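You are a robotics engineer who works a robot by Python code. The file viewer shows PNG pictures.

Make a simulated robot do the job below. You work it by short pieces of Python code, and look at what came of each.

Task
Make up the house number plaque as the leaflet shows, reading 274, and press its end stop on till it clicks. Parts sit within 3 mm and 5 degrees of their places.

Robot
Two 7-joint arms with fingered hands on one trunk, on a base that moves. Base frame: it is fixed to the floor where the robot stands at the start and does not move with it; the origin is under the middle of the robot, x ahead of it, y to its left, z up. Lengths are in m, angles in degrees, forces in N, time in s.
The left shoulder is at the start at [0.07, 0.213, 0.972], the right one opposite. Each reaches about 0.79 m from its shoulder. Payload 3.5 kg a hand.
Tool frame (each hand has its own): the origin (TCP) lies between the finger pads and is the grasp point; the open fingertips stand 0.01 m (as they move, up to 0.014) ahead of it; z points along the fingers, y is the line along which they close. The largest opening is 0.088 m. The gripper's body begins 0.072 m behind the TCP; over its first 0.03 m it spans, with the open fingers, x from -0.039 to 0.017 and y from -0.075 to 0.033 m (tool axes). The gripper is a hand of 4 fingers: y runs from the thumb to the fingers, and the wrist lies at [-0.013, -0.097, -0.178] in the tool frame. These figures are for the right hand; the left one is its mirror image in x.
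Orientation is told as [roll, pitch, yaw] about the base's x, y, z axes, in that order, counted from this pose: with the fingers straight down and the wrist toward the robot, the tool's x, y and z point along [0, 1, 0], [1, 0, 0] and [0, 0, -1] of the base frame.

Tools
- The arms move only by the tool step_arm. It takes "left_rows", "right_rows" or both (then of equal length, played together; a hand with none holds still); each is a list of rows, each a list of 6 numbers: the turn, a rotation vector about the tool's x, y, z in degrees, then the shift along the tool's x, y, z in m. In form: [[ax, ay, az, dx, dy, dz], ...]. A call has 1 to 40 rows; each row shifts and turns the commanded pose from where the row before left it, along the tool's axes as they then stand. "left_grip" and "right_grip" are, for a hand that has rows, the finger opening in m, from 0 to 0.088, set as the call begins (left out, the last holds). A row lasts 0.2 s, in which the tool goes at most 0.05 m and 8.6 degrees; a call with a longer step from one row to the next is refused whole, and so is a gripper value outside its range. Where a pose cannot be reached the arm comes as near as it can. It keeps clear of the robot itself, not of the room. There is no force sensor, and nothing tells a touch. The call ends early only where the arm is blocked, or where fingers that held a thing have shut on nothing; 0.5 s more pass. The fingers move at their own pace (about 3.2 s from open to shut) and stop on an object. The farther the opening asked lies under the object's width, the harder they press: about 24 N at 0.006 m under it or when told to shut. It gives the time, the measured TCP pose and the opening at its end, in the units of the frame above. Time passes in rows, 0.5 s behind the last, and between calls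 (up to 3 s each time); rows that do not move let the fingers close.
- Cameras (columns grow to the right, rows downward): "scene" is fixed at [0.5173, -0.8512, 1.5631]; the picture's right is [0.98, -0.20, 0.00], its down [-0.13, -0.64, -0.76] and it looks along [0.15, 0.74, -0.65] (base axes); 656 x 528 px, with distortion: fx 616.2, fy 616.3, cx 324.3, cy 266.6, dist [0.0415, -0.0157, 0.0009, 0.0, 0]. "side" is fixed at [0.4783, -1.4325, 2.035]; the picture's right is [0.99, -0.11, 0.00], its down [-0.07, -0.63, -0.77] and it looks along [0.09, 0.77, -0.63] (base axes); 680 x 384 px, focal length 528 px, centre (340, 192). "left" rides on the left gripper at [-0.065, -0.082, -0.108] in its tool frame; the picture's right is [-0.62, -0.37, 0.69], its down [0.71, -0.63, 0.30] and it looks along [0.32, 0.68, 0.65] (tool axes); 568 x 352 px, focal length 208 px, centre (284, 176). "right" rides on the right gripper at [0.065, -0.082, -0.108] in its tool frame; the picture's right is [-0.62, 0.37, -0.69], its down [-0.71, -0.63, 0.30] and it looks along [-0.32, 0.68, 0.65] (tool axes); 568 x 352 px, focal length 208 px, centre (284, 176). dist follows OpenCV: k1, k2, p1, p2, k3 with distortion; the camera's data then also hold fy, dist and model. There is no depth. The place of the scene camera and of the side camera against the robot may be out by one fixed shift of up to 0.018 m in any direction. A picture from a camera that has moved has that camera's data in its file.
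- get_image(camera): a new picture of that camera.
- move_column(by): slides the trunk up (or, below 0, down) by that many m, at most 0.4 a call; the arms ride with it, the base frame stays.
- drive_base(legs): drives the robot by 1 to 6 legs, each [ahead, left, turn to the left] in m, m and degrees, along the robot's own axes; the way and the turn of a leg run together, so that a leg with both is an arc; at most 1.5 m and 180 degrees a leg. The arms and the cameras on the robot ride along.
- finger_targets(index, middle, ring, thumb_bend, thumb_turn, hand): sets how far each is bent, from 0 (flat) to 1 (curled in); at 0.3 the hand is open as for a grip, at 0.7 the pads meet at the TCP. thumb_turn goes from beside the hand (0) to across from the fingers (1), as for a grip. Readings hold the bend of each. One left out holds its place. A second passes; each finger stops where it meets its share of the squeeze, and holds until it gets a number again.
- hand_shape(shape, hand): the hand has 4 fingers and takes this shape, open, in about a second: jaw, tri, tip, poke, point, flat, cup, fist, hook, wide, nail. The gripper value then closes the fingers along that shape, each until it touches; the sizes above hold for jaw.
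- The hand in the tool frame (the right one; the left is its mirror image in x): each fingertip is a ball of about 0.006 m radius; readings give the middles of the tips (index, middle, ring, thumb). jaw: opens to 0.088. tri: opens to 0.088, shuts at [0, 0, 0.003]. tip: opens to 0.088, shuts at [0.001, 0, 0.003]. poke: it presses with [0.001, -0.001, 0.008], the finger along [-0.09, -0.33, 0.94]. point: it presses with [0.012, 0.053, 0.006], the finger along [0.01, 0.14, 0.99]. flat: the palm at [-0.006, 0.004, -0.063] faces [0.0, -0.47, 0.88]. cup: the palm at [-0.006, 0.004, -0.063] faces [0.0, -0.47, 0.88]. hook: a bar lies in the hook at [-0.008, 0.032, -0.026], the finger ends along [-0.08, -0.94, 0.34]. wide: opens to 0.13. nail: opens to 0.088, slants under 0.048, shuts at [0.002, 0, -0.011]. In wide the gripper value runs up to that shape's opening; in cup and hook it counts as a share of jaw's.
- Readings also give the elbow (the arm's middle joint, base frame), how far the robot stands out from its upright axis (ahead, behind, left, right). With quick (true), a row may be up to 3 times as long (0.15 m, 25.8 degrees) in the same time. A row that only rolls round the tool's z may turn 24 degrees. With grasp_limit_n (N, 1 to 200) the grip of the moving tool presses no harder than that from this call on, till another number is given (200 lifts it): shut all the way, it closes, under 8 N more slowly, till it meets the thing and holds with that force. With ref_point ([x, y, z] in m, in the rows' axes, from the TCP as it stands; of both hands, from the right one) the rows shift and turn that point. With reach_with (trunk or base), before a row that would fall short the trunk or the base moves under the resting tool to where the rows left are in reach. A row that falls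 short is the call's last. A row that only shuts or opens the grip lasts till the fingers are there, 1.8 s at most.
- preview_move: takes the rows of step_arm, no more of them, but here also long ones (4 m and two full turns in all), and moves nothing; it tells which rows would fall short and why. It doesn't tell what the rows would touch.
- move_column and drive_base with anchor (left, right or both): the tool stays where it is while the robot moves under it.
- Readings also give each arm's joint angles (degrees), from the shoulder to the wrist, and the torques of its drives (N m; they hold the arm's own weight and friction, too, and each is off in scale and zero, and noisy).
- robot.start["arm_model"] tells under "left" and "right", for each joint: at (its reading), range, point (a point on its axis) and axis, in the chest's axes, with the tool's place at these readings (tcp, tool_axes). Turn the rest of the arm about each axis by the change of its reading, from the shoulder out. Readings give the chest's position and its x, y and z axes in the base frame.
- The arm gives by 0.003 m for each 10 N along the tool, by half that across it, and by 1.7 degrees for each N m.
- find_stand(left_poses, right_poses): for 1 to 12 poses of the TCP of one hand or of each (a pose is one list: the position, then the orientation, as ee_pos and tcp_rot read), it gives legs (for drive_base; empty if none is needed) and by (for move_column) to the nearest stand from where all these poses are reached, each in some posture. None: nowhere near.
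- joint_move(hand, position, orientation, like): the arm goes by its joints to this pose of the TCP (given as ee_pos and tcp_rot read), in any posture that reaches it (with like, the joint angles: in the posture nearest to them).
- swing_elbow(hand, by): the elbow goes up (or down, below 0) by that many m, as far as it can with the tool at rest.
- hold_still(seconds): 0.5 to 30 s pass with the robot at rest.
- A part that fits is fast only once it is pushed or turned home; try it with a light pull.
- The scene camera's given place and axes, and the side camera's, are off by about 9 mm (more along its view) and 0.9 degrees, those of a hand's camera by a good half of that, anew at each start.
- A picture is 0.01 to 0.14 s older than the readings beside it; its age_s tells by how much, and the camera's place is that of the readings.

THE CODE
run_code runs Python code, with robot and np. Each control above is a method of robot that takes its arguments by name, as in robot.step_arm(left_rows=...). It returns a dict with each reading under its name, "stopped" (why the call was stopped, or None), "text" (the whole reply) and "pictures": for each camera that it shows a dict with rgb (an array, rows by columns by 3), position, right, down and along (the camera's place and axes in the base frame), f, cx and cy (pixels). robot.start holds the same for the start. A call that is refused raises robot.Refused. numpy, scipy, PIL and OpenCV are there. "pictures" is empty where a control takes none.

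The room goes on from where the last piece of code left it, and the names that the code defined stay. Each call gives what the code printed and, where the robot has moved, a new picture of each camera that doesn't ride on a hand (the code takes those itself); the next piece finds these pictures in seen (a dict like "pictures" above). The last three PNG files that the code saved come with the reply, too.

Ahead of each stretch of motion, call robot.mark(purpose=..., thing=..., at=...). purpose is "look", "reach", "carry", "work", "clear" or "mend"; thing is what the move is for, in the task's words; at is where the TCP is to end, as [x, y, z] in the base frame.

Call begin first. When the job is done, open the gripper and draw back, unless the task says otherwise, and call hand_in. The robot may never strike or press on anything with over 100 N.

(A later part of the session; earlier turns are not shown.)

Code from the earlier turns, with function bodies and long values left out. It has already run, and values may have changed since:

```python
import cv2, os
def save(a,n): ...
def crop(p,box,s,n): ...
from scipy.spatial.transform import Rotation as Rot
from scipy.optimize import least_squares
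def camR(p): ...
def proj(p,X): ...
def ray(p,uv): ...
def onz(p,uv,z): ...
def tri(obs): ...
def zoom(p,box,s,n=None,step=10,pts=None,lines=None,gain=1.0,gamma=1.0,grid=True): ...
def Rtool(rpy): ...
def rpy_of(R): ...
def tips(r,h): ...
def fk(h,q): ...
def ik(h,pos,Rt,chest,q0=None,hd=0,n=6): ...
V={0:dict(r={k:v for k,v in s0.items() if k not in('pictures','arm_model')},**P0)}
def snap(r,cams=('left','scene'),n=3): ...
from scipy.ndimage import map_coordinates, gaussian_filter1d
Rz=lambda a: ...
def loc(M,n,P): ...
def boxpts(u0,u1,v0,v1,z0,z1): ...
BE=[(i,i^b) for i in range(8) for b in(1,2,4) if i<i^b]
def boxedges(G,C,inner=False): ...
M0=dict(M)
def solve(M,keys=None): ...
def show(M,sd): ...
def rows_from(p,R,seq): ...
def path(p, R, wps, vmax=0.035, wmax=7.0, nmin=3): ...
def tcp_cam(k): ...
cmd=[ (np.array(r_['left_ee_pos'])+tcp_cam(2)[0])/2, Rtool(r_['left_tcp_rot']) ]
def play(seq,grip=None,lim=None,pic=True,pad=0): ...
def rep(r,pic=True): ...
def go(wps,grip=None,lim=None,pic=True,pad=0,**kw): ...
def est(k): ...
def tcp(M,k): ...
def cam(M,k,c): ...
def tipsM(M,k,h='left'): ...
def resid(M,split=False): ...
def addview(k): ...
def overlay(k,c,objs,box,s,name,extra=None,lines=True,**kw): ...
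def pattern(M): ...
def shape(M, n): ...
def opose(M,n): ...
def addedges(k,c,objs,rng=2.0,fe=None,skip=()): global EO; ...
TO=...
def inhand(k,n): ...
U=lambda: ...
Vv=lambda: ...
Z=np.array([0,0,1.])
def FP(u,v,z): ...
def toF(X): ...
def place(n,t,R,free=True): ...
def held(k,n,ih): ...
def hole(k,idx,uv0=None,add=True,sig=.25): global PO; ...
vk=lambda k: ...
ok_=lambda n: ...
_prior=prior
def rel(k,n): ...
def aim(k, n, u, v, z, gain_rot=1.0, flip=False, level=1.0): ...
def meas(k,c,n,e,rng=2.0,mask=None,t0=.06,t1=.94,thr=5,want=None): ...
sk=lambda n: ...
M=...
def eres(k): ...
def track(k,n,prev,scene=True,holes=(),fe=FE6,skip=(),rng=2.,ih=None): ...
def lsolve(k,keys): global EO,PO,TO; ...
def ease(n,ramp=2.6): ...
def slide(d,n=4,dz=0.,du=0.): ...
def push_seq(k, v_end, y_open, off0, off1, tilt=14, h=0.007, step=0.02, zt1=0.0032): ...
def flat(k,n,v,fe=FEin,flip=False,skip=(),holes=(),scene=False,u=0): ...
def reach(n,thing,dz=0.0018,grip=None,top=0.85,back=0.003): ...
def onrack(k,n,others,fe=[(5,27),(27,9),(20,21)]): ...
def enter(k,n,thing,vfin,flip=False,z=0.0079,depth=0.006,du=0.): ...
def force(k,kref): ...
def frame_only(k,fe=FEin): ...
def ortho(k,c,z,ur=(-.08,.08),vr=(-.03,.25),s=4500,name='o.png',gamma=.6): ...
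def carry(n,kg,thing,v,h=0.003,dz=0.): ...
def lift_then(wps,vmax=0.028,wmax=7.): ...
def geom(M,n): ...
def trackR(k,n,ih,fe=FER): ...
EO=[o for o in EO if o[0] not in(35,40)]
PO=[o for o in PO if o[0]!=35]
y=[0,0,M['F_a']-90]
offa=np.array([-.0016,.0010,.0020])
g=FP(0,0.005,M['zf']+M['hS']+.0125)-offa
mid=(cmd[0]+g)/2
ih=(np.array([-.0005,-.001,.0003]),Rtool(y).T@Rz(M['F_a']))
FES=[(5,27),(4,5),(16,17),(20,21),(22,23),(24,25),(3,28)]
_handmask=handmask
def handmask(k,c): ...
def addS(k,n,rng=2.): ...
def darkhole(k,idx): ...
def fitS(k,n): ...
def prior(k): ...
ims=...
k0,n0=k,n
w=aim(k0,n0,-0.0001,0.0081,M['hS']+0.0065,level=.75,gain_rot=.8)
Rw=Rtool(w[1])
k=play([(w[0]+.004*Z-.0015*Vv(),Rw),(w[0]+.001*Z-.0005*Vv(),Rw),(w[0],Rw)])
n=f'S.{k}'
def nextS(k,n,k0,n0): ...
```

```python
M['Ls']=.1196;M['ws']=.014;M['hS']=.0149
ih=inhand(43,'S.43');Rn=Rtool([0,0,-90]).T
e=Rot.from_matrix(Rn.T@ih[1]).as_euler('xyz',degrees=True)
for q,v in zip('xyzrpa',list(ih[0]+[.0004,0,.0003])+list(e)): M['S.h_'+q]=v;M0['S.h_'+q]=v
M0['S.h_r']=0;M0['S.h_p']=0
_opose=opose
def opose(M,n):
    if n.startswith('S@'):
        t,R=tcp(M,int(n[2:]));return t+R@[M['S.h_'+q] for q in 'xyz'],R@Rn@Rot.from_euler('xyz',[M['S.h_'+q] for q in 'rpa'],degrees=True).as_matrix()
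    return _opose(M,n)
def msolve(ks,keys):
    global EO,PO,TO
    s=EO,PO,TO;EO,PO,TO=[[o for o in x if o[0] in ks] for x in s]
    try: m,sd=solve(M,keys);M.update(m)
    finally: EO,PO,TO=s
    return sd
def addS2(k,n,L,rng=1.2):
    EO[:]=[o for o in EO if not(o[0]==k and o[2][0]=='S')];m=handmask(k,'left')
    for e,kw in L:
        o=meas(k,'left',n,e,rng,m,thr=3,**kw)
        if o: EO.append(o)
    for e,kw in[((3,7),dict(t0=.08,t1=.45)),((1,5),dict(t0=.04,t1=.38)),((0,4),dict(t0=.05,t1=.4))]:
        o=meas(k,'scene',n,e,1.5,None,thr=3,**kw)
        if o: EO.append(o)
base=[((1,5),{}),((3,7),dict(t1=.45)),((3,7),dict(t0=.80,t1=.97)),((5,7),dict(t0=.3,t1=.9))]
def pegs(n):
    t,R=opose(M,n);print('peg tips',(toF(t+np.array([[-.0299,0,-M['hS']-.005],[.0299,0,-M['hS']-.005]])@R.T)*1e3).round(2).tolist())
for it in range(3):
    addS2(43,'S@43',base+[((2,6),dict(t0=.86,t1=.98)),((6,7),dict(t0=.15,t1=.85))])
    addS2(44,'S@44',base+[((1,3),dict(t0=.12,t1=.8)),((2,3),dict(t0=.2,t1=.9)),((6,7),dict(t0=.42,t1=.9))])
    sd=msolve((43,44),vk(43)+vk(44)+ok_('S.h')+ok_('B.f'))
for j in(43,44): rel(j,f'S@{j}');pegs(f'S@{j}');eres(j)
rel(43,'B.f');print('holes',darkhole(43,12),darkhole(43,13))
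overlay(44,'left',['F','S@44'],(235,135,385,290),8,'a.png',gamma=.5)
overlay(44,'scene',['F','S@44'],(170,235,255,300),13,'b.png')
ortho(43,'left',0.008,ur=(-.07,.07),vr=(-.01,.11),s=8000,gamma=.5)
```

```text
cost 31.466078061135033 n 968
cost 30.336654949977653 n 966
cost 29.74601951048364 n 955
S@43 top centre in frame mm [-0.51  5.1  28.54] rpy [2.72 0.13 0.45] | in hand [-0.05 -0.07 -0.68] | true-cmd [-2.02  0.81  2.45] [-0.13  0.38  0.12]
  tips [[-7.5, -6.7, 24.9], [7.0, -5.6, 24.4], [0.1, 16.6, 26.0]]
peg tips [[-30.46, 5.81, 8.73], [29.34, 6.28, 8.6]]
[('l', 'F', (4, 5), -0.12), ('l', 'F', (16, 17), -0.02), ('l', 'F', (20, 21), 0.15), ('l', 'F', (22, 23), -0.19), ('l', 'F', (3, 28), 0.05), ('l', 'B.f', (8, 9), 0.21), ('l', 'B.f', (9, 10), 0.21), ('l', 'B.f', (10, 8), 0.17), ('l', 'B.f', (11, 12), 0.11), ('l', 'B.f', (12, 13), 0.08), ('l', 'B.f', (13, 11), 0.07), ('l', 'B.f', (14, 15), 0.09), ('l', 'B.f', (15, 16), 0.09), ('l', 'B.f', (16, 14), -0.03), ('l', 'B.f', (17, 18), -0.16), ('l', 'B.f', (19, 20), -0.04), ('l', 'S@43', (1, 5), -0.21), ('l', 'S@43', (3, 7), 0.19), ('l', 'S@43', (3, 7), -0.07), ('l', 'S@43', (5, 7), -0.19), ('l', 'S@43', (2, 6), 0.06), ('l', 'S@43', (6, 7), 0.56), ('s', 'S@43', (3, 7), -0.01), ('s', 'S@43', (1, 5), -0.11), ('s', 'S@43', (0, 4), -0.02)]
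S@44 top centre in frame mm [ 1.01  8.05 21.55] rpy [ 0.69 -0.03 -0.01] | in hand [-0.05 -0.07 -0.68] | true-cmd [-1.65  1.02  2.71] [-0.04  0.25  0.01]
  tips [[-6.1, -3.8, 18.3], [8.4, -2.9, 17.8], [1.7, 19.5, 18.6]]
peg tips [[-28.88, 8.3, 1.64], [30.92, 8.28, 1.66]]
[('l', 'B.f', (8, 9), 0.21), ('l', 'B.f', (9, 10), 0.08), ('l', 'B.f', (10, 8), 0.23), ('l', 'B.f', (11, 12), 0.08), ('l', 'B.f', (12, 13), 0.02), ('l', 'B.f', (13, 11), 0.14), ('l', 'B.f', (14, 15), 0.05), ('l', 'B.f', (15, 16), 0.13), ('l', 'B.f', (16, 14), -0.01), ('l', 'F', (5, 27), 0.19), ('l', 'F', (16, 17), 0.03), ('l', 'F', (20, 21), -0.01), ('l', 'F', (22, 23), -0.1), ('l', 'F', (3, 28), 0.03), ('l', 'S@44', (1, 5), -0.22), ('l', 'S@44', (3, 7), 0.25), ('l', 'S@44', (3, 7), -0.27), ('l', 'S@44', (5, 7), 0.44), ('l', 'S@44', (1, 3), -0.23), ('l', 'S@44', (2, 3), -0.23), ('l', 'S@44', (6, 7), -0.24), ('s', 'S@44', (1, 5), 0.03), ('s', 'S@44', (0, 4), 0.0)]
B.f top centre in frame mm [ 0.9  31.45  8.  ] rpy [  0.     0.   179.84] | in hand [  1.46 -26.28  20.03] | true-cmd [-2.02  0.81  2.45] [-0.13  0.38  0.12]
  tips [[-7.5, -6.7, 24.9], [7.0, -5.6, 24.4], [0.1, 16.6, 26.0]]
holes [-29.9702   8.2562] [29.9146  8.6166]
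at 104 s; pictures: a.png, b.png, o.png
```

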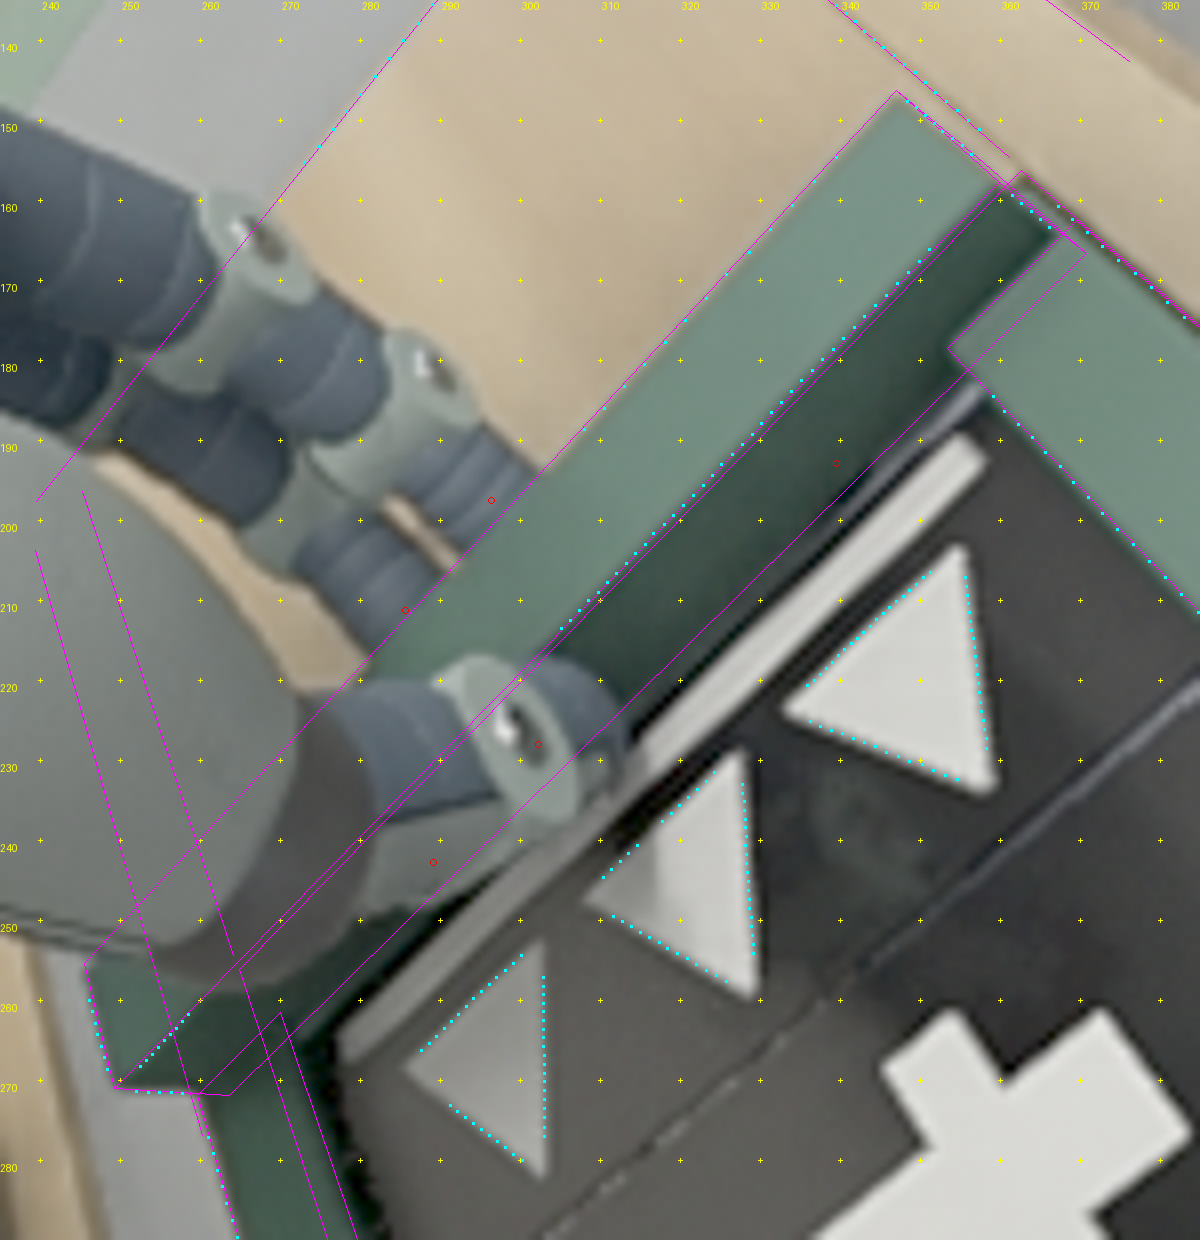

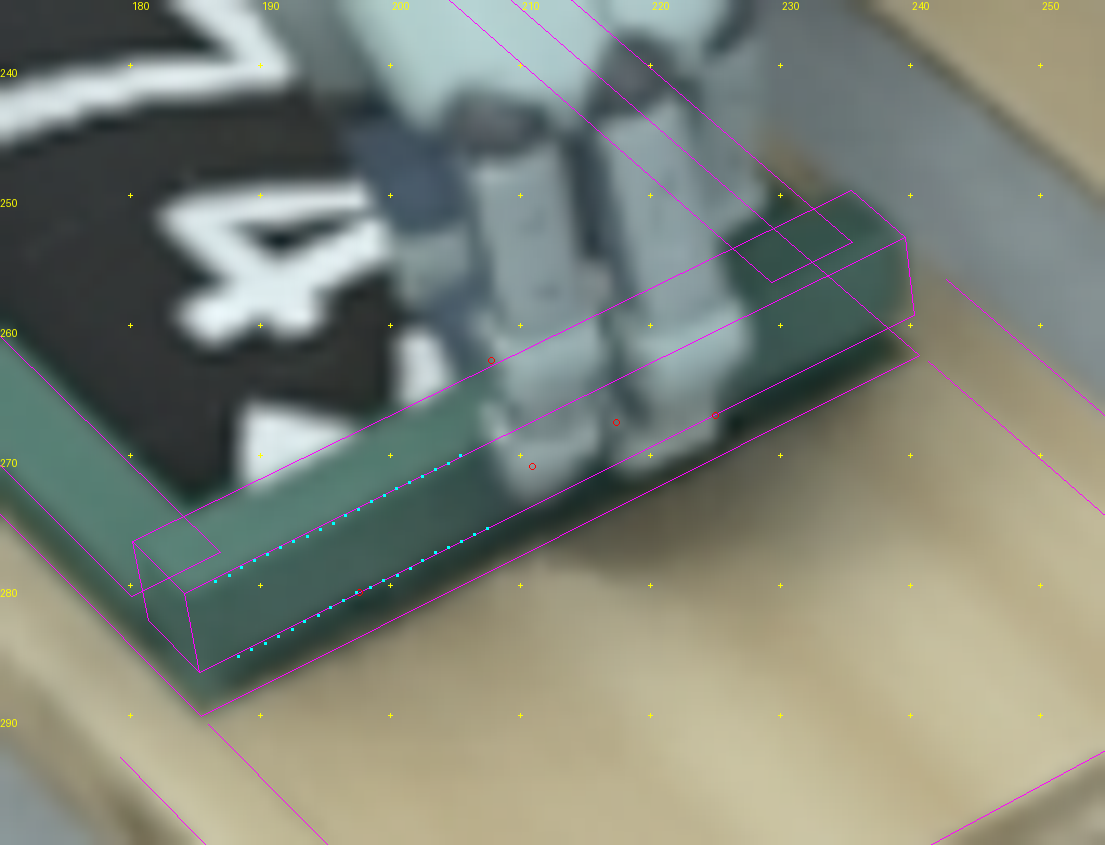

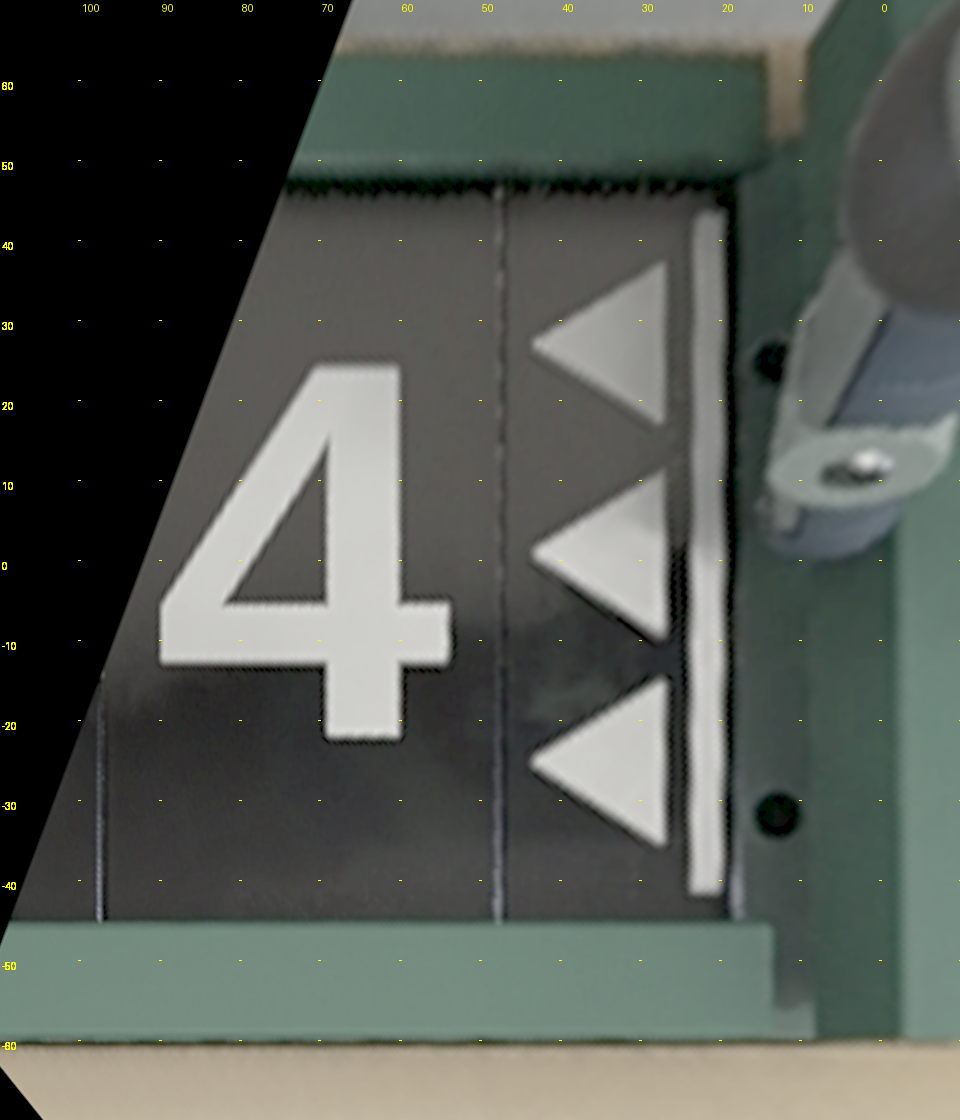

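```python
robot.mark(purpose='work',thing='end stop',at=FP(0,0.0084,M['zf']+M['hS']-.0007).tolist())
c=cmd[0]-0.0007*U()+0.0001*Vv()
k=play([(c-d*1e-3*Z,cmd[1]) for d in(.3,1.2,2.5,4.0)])
def nextS(k,k0,n0,L=None):
    n=f'S.{k}';addview(k)
    for it in range(3): addedges(k,'left',['F','B.f'],fe=[(5,27),(16,17),(20,21),(3,28)],rng=2.5,skip=[('B.f',e) for e in BE]);EO[:]=[o for o in EO if not(o[0]==k and o[2]=='B.f' and o[3] in[(17,18),(19,20)])];lsolve(k,vk(k))
    held(k,n,inhand(k0,n0));print('if unmoved in hand:');pegs(n)
    for it in range(3):
        addS2(k,n,L or base+[((1,3),dict(t0=.12,t1=.8)),((6,7),dict(t0=.62,t1=.95))],rng=2 if it==0 else 1.2);lsolve(k,ok_(n))
    rel(k,n);pegs(n);eres(k);print('force',force(k,[44]))
    overlay(k,'left',['F',n],(235,135,385,290),7,'a.png',gamma=.5)
    overlay(k,'scene',['F',n],(170,235,255,300),12,'b.png')
    return n
n=nextS(k,44,'S@44')
```

```text
view 45 t 104.8 cmd [0.4848 0.0385 0.8131] [  0.1  -1.9 -61.5] | read-cmd mm [-1.8  1.4  4.3] cam-cmd [-3.   1.9  5.2] rot [0.0, -1.7, -61.6] open 0.01 stop None
   tips [[-0.0071, 0.0117, 0.0029], [0.0074, 0.0107, 0.0034], [0.0209, -0.0035, -0.055], [0.0006, -0.0116, 0.0019]] bend [0.66, 0.66, 1.0, 0.66, 1.0]
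   q [132.2, 28.7, -16.9, 131.0, -32.6, 15.7, -77.7] tq [8.66, -4.09, 1.46, -0.35, -0.56, 0.0, 0.02] chest z 1.1215
if unmoved in hand:
peg tips [[-30.14, 8.85, -0.64], [29.66, 8.8, -0.69]]
S.45 top centre in frame mm [-0.15  8.68 19.26] rpy [ 2.12 -0.35  0.04] | in hand [ 0.02 -0.15 -0.71] | true-cmd [-2.34  1.15  4.39] [-0.1   0.2  -0.03]
  tips [[-7.4, -3.2, 16.0], [7.2, -2.3, 15.5], [0.5, 20.0, 16.3]]
peg tips [[-29.93, 9.4, -0.81], [29.87, 9.44, -0.45]]
[('l', 'F', (5, 27), 0.08), ('l', 'F', (16, 17), -0.09), ('l', 'F', (20, 21), 0.02), ('l', 'F', (3, 28), 0.06), ('l', 'B.f', (8, 9), 0.3), ('l', 'B.f', (9, 10), 0.33), ('l', 'B.f', (10, 8), 0.2), ('l', 'B.f', (12, 13), 0.02), ('l', 'B.f', (13, 11), 0.12), ('l', 'B.f', (14, 15), 0.09), ('l', 'B.f', (15, 16), 0.02), ('l', 'B.f', (16, 14), -0.01), ('l', 'S.45', (1, 5), -0.05), ('l', 'S.45', (3, 7), 0.04), ('l', 'S.45', (3, 7), 0.01), ('l', 'S.45', (5, 7), -0.01), ('l', 'S.45', (1, 3), 0.01), ('s', 'S.45', (3, 7), -0.01), ('s', 'S.45', (1, 5), -0.01)]
force [0.3 0.9 4.7]
at 105 s; pictures: scene, side, a.png, b.png
```

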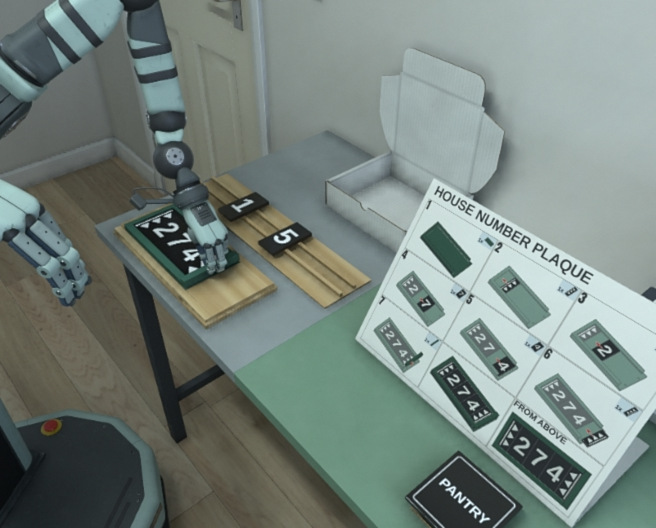

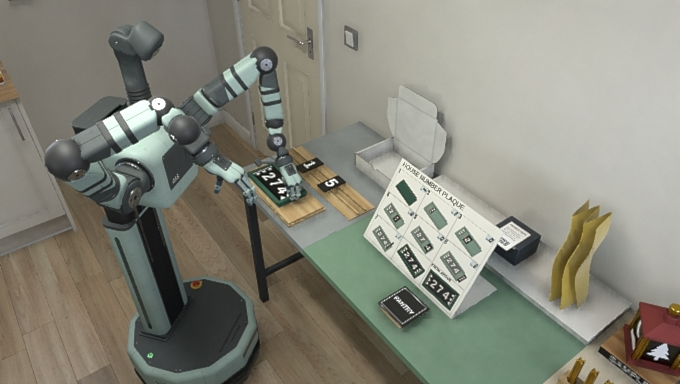

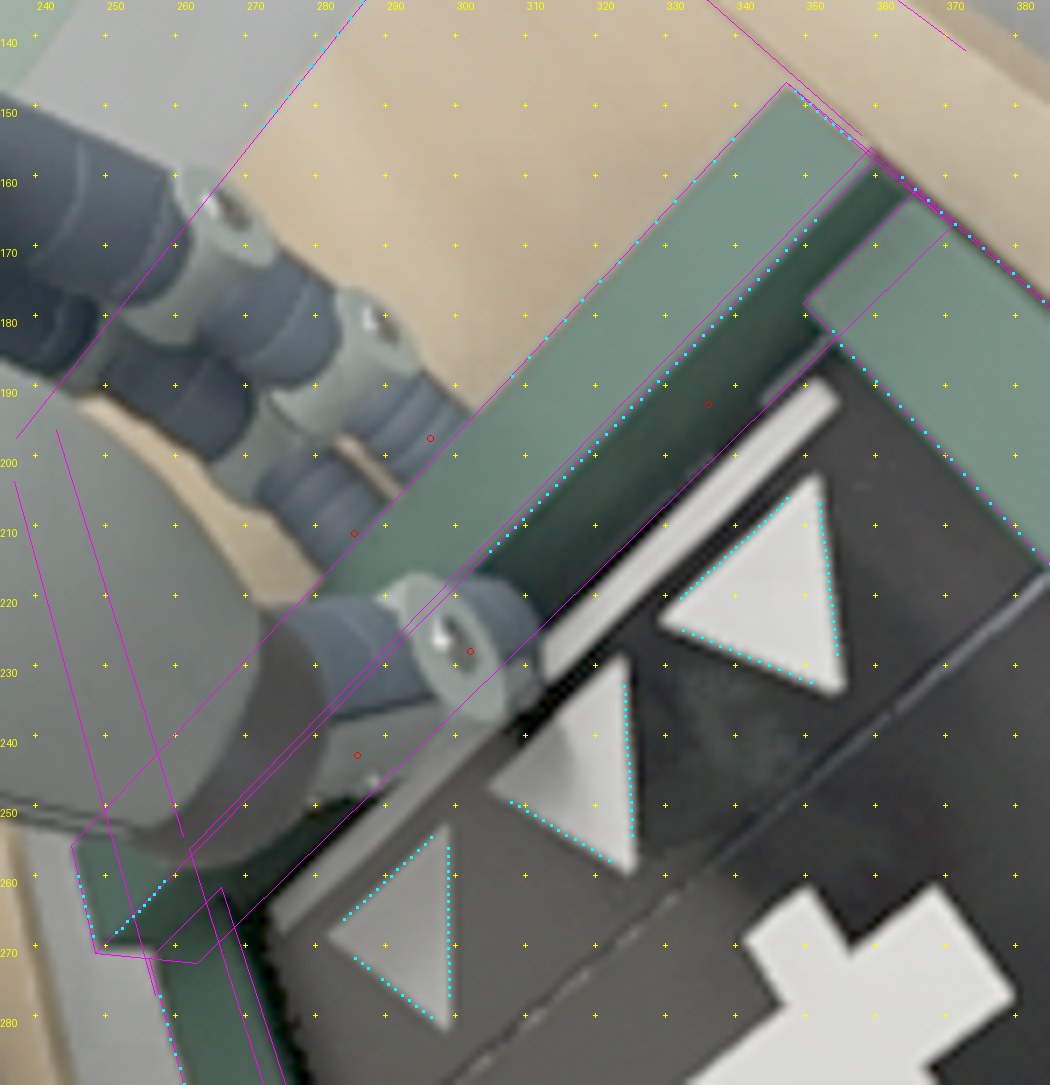

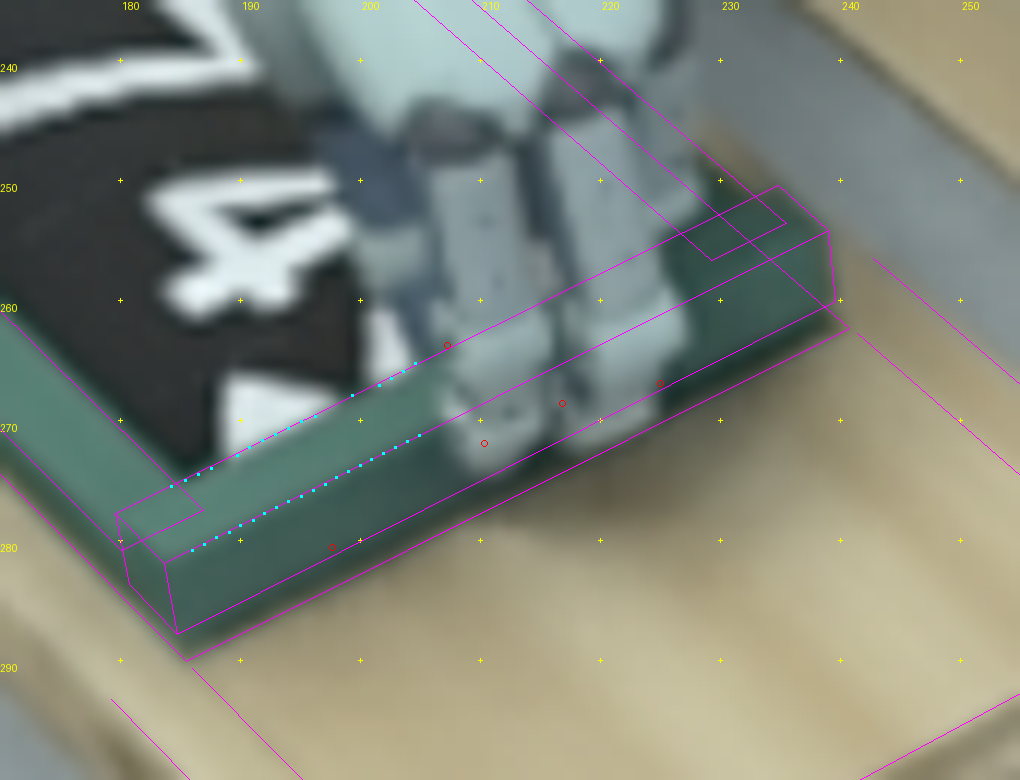

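```python
k0,n0=k,n
c=cmd[0].copy()
k=play([(c-d*1e-3*Vv()+0.0001*U(),cmd[1]) for d in(.4,.8,1.1)])
n=nextS(k,44,'S@44')
```

```text
view 46 t 105.5 cmd [0.4854 0.0376 0.8131] [  0.1  -1.9 -61.5] | read-cmd mm [-2.   0.9  4.3] cam-cmd [-1.9  2.1  5.6] rot [0.0, -1.6, -61.6] open 0.01 stop None
   tips [[-0.0071, 0.0117, 0.0029], [0.0074, 0.0107, 0.0034], [0.0209, -0.0035, -0.055], [0.0006, -0.0116, 0.0019]] bend [0.66, 0.66, 1.0, 0.66, 1.0]
   q [132.1, 28.5, -16.8, 130.8, -32.4, 15.6, -77.2] tq [9.24, -4.54, 1.42, -0.69, -0.62, 0.09, 0.01] chest z 1.1215
if unmoved in hand:
peg tips [[-29.96, 8.23, -0.63], [29.84, 8.18, -0.71]]
S.46 top centre in frame mm [-0.02  8.2  19.28] rpy [ 2.67 -0.28 -0.07] | in hand [-0.04 -0.31 -0.74] | true-cmd [-2.49  1.6   4.39] [-0.14  0.26 -0.02]
  tips [[-7.2, -3.9, 16.0], [7.3, -3.0, 15.4], [0.7, 19.4, 16.3]]
peg tips [[-29.82, 9.17, -0.74], [29.98, 9.09, -0.46]]
[('l', 'F', (5, 27), 0.11), ('l', 'F', (16, 17), -0.1), ('l', 'F', (20, 21), -0.02), ('l', 'F', (3, 28), 0.06), ('l', 'B.f', (8, 9), 0.24), ('l', 'B.f', (9, 10), 0.1), ('l', 'B.f', (10, 8), 0.16), ('l', 'B.f', (11, 12), -0.01), ('l', 'B.f', (12, 13), 0.06), ('l', 'B.f', (13, 11), 0.09), ('l', 'B.f', (14, 15), 0.03), ('l', 'B.f', (15, 16), 0.09), ('l', 'B.f', (16, 14), -0.02), ('l', 'S.46', (1, 5), -0.04), ('l', 'S.46', (3, 7), 0.04), ('l', 'S.46', (3, 7), -0.0), ('l', 'S.46', (5, 7), -0.01), ('l', 'S.46', (1, 3), 0.01), ('s', 'S.46', (3, 7), -0.06), ('s', 'S.46', (1, 5), 0.04)]
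force [-0.4  0.5  3.2]
at 106 s; pictures: scene, side, a.png, b.png
```

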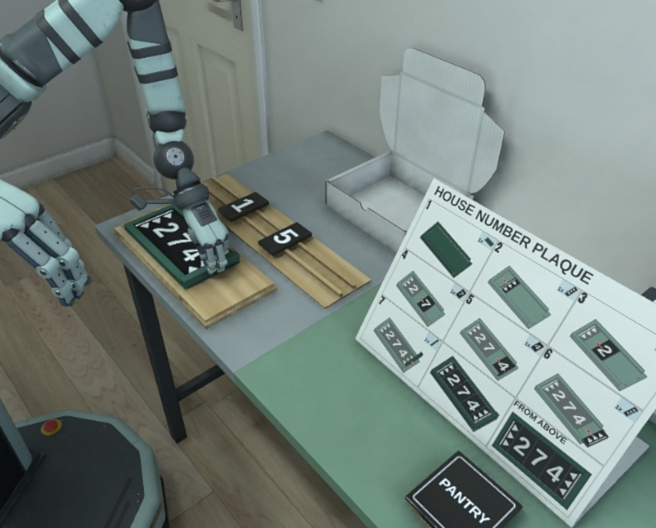

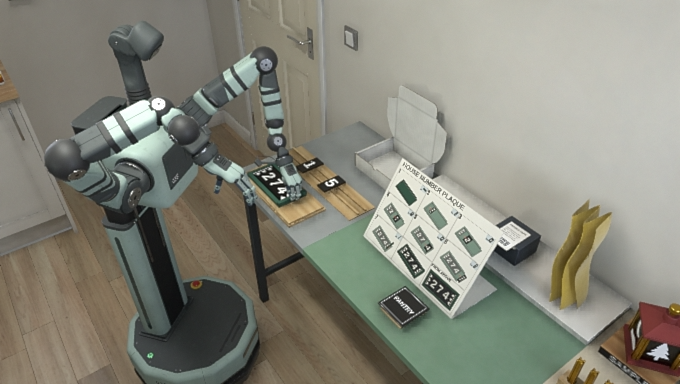

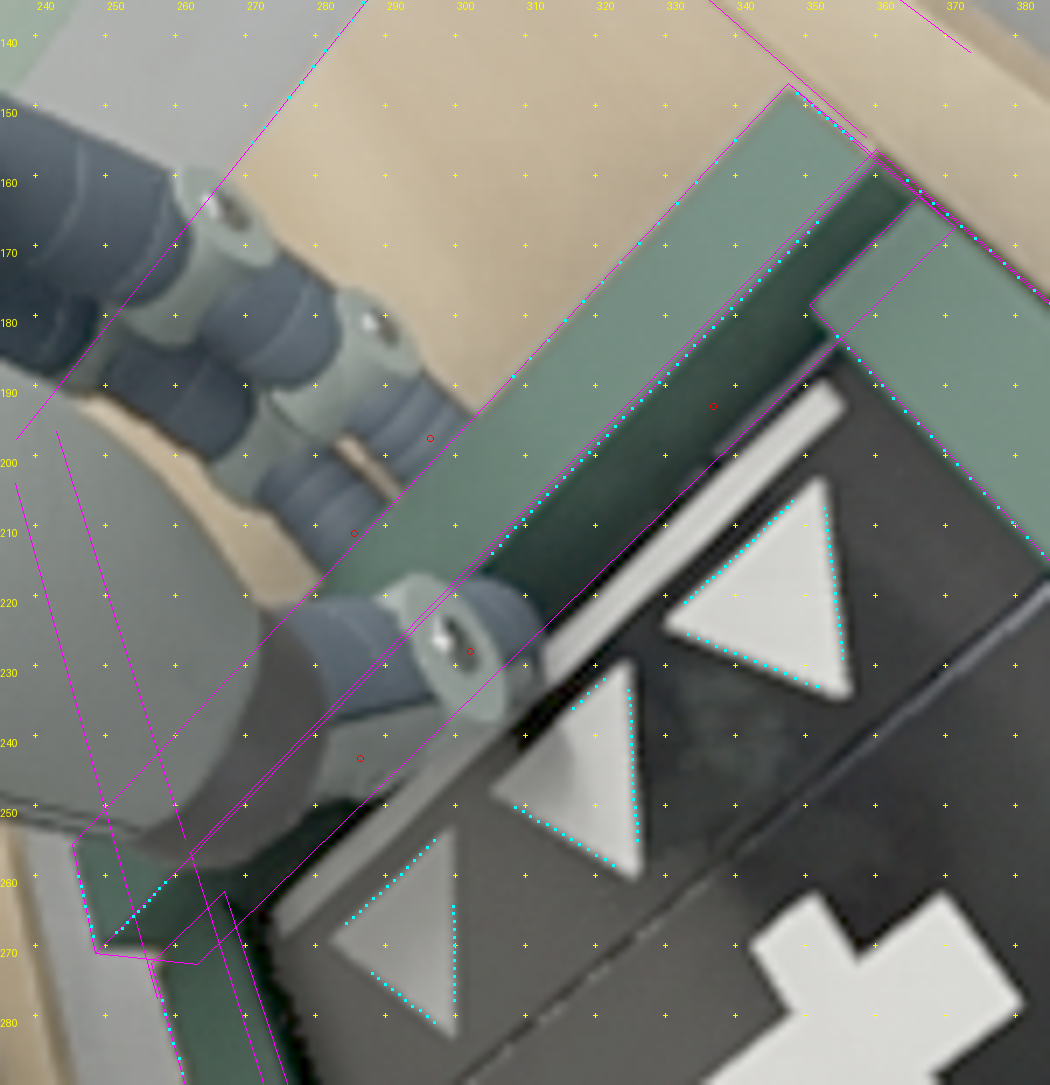

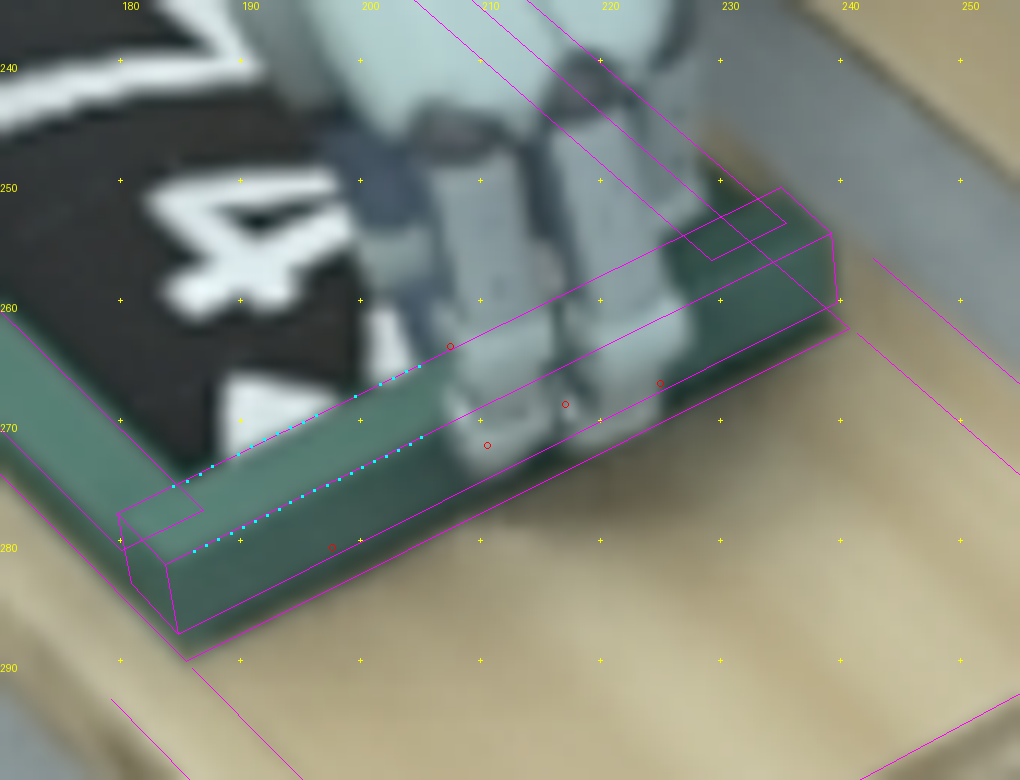

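```python
c=cmd[0].copy()
k=play([(c-d*1e-3*Z+0.0002*Vv(),cmd[1]) for d in(1.5,3,4.5,6,6.5)],grip=0.0,lim=20)
n=nextS(k,44,'S@44')
```

```text
view 47 t 106.6 cmd [0.4853 0.0378 0.8066] [  0.1  -1.9 -61.5] | read-cmd mm [-2.1  0.3 10.3] cam-cmd [-3.1  1.1 10.3] rot [0.0, -1.6, -61.6] open 0.0096 stop None
   tips [[-0.006, 0.0109, 0.0033], [0.0074, 0.0095, 0.0028], [0.0209, -0.0035, -0.055], [0.001, -0.0101, 0.0033]] bend [0.67, 0.66, 1.0, 0.65, 1.0]
   q [131.7, 28.3, -16.4, 130.4, -32.3, 15.7, -76.8] tq [4.58, -4.35, 1.45, 0.05, 0.33, 0.0, -0.14] chest z 1.1208
if unmoved in hand:
peg tips [[-30.18, 8.18, -1.06], [29.62, 8.18, -1.07]]
S.47 top centre in frame mm [-0.25  8.12 19.  ] rpy [ 3.35 -0.34 -0.03] | in hand [-0.03 -0.25 -0.85] | true-cmd [-2.59  1.29 10.49] [-0.08  0.26  0.02]
  tips [[-6.3, -3.1, 15.2], [7.1, -1.8, 15.6], [0.8, 17.8, 14.6]]
peg tips [[-30.03, 9.3, -1.04], [29.77, 9.27, -0.69]]
[('l', 'F', (5, 27), 0.06), ('l', 'F', (16, 17), -0.11), ('l', 'F', (20, 21), -0.06), ('l', 'F', (3, 28), 0.11), ('l', 'B.f', (8, 9), 0.27), ('l', 'B.f', (9, 10), 0.32), ('l', 'B.f', (10, 8), 0.21), ('l', 'B.f', (11, 12), -0.04), ('l', 'B.f', (12, 13), 0.02), ('l', 'B.f', (13, 11), 0.11), ('l', 'B.f', (14, 15), 0.09), ('l', 'B.f', (15, 16), 0.02), ('l', 'B.f', (16, 14), 0.02), ('l', 'S.47', (1, 5), -0.03), ('l', 'S.47', (3, 7), 0.03), ('l', 'S.47', (3, 7), 0.01), ('l', 'S.47', (5, 7), -0.01), ('l', 'S.47', (1, 3), 0.01), ('s', 'S.47', (3, 7), -0.11), ('s', 'S.47', (1, 5), 0.08)]
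force [ 1.   6.5 20.2]
at 107 s; pictures: scene, side, a.png, b.png
```

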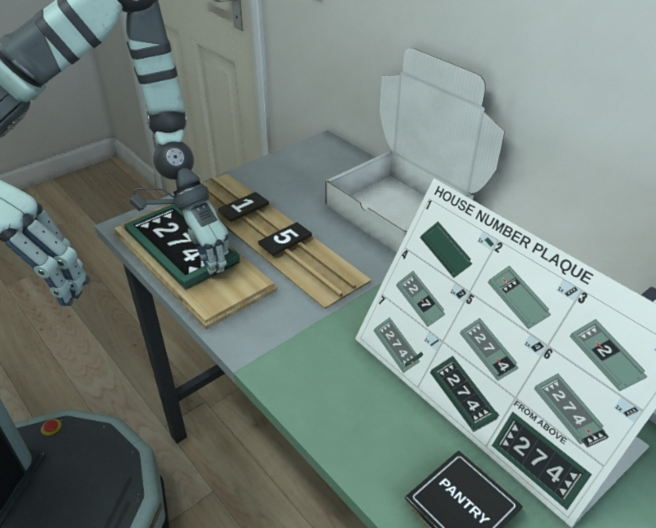

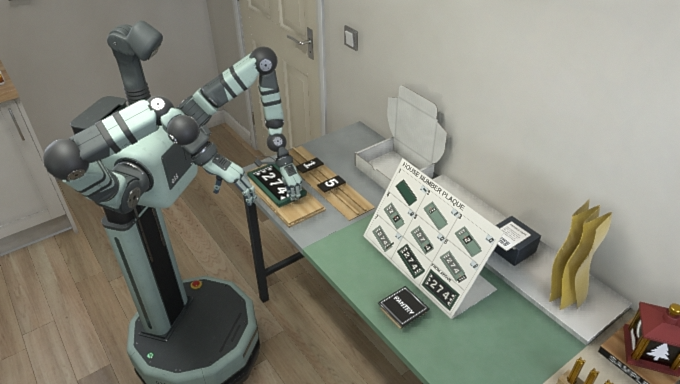

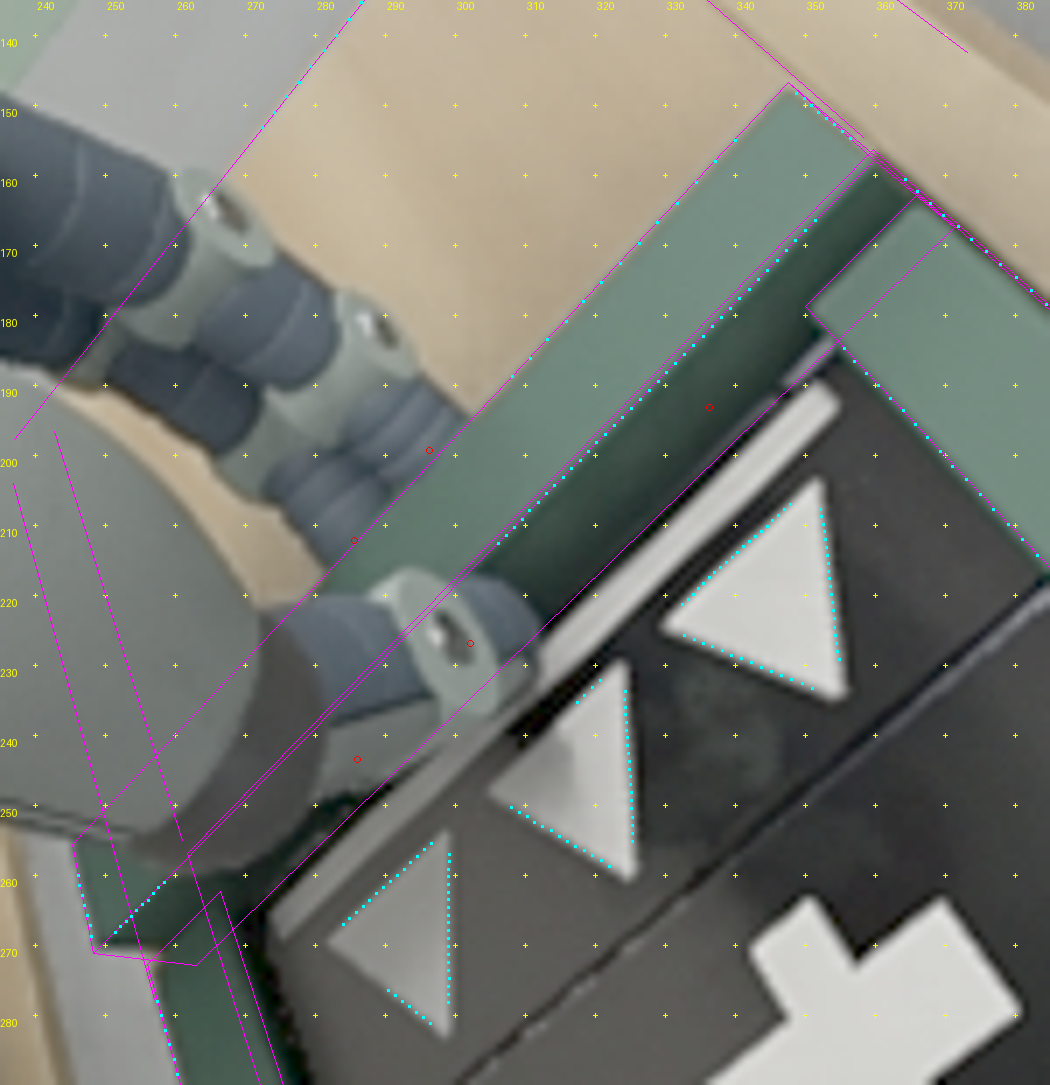

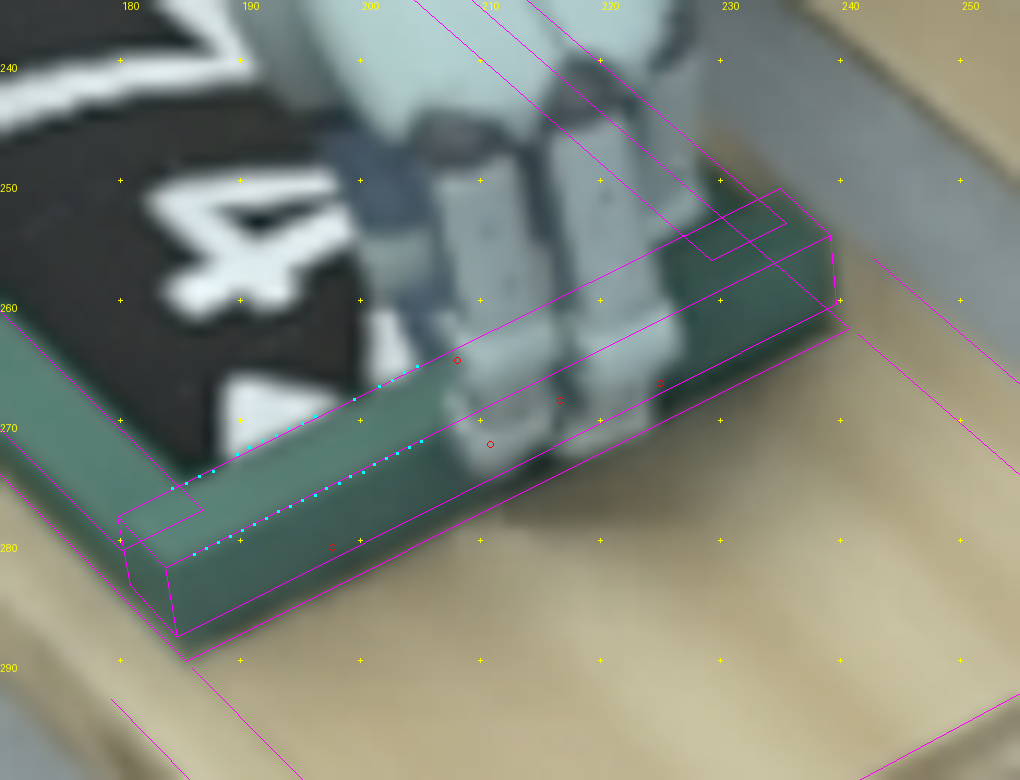

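```python
c=cmd[0].copy()
k=play([(c-d*1e-3*Z,cmd[1]) for d in(1.5,3,4.5,5.5)],grip=0.0,lim=30)
n=nextS(k,44,'S@44')
```

```text
view 48 t 107.6 cmd [0.4853 0.0378 0.8011] [  0.1  -1.9 -61.5] | read-cmd mm [-3.  -0.4 15.8] cam-cmd [-3.5  1.2 16.1] rot [-0.1, -1.4, -61.8] open 0.0094 stop None
   tips [[-0.005, 0.0103, 0.0033], [0.0133, 0.0097, 0.0026], [0.0209, -0.0035, -0.055], [0.0029, -0.0103, 0.002]] bend [0.67, 0.66, 1.0, 0.65, 1.0]
   q [131.4, 28.0, -16.1, 130.1, -32.2, 15.6, -76.5] tq [1.68, -4.04, 0.72, -1.54, 1.45, 0.45, -0.13] chest z 1.1209
if unmoved in hand:
peg tips [[-31.86, 8.19, -1.35], [27.94, 8.03, -1.38]]
S.48 top centre in frame mm [-2.06  8.   18.94] rpy [ 4.39 -0.58  0.61] | in hand [-0.16 -0.24 -1.09] | true-cmd [-4.    0.37 15.69] [-0.09  0.41 -0.14]
  tips [[-7.0, -2.6, 14.8], [11.3, -2.2, 15.5], [1.1, 17.9, 15.6]]
peg tips [[-31.77, 9.21, -1.21], [28.03, 9.84, -0.6]]
[('l', 'F', (5, 27), 0.05), ('l', 'F', (16, 17), -0.18), ('l', 'F', (20, 21), -0.14), ('l', 'F', (3, 28), 0.1), ('l', 'B.f', (8, 9), 0.2), ('l', 'B.f', (9, 10), 0.25), ('l', 'B.f', (10, 8), 0.16), ('l', 'B.f', (12, 13), 0.09), ('l', 'B.f', (13, 11), 0.09), ('l', 'B.f', (14, 15), 0.06), ('l', 'B.f', (15, 16), 0.07), ('l', 'B.f', (16, 14), -0.02), ('l', 'S.48', (1, 5), -0.02), ('l', 'S.48', (3, 7), 0.02), ('l', 'S.48', (3, 7), -0.0), ('l', 'S.48', (1, 3), -0.0), ('s', 'S.48', (3, 7), -0.09), ('s', 'S.48', (1, 5), 0.09)]
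force [-1.2 11.1 33.9]
at 108 s; pictures: scene, side, a.png, b.png
```

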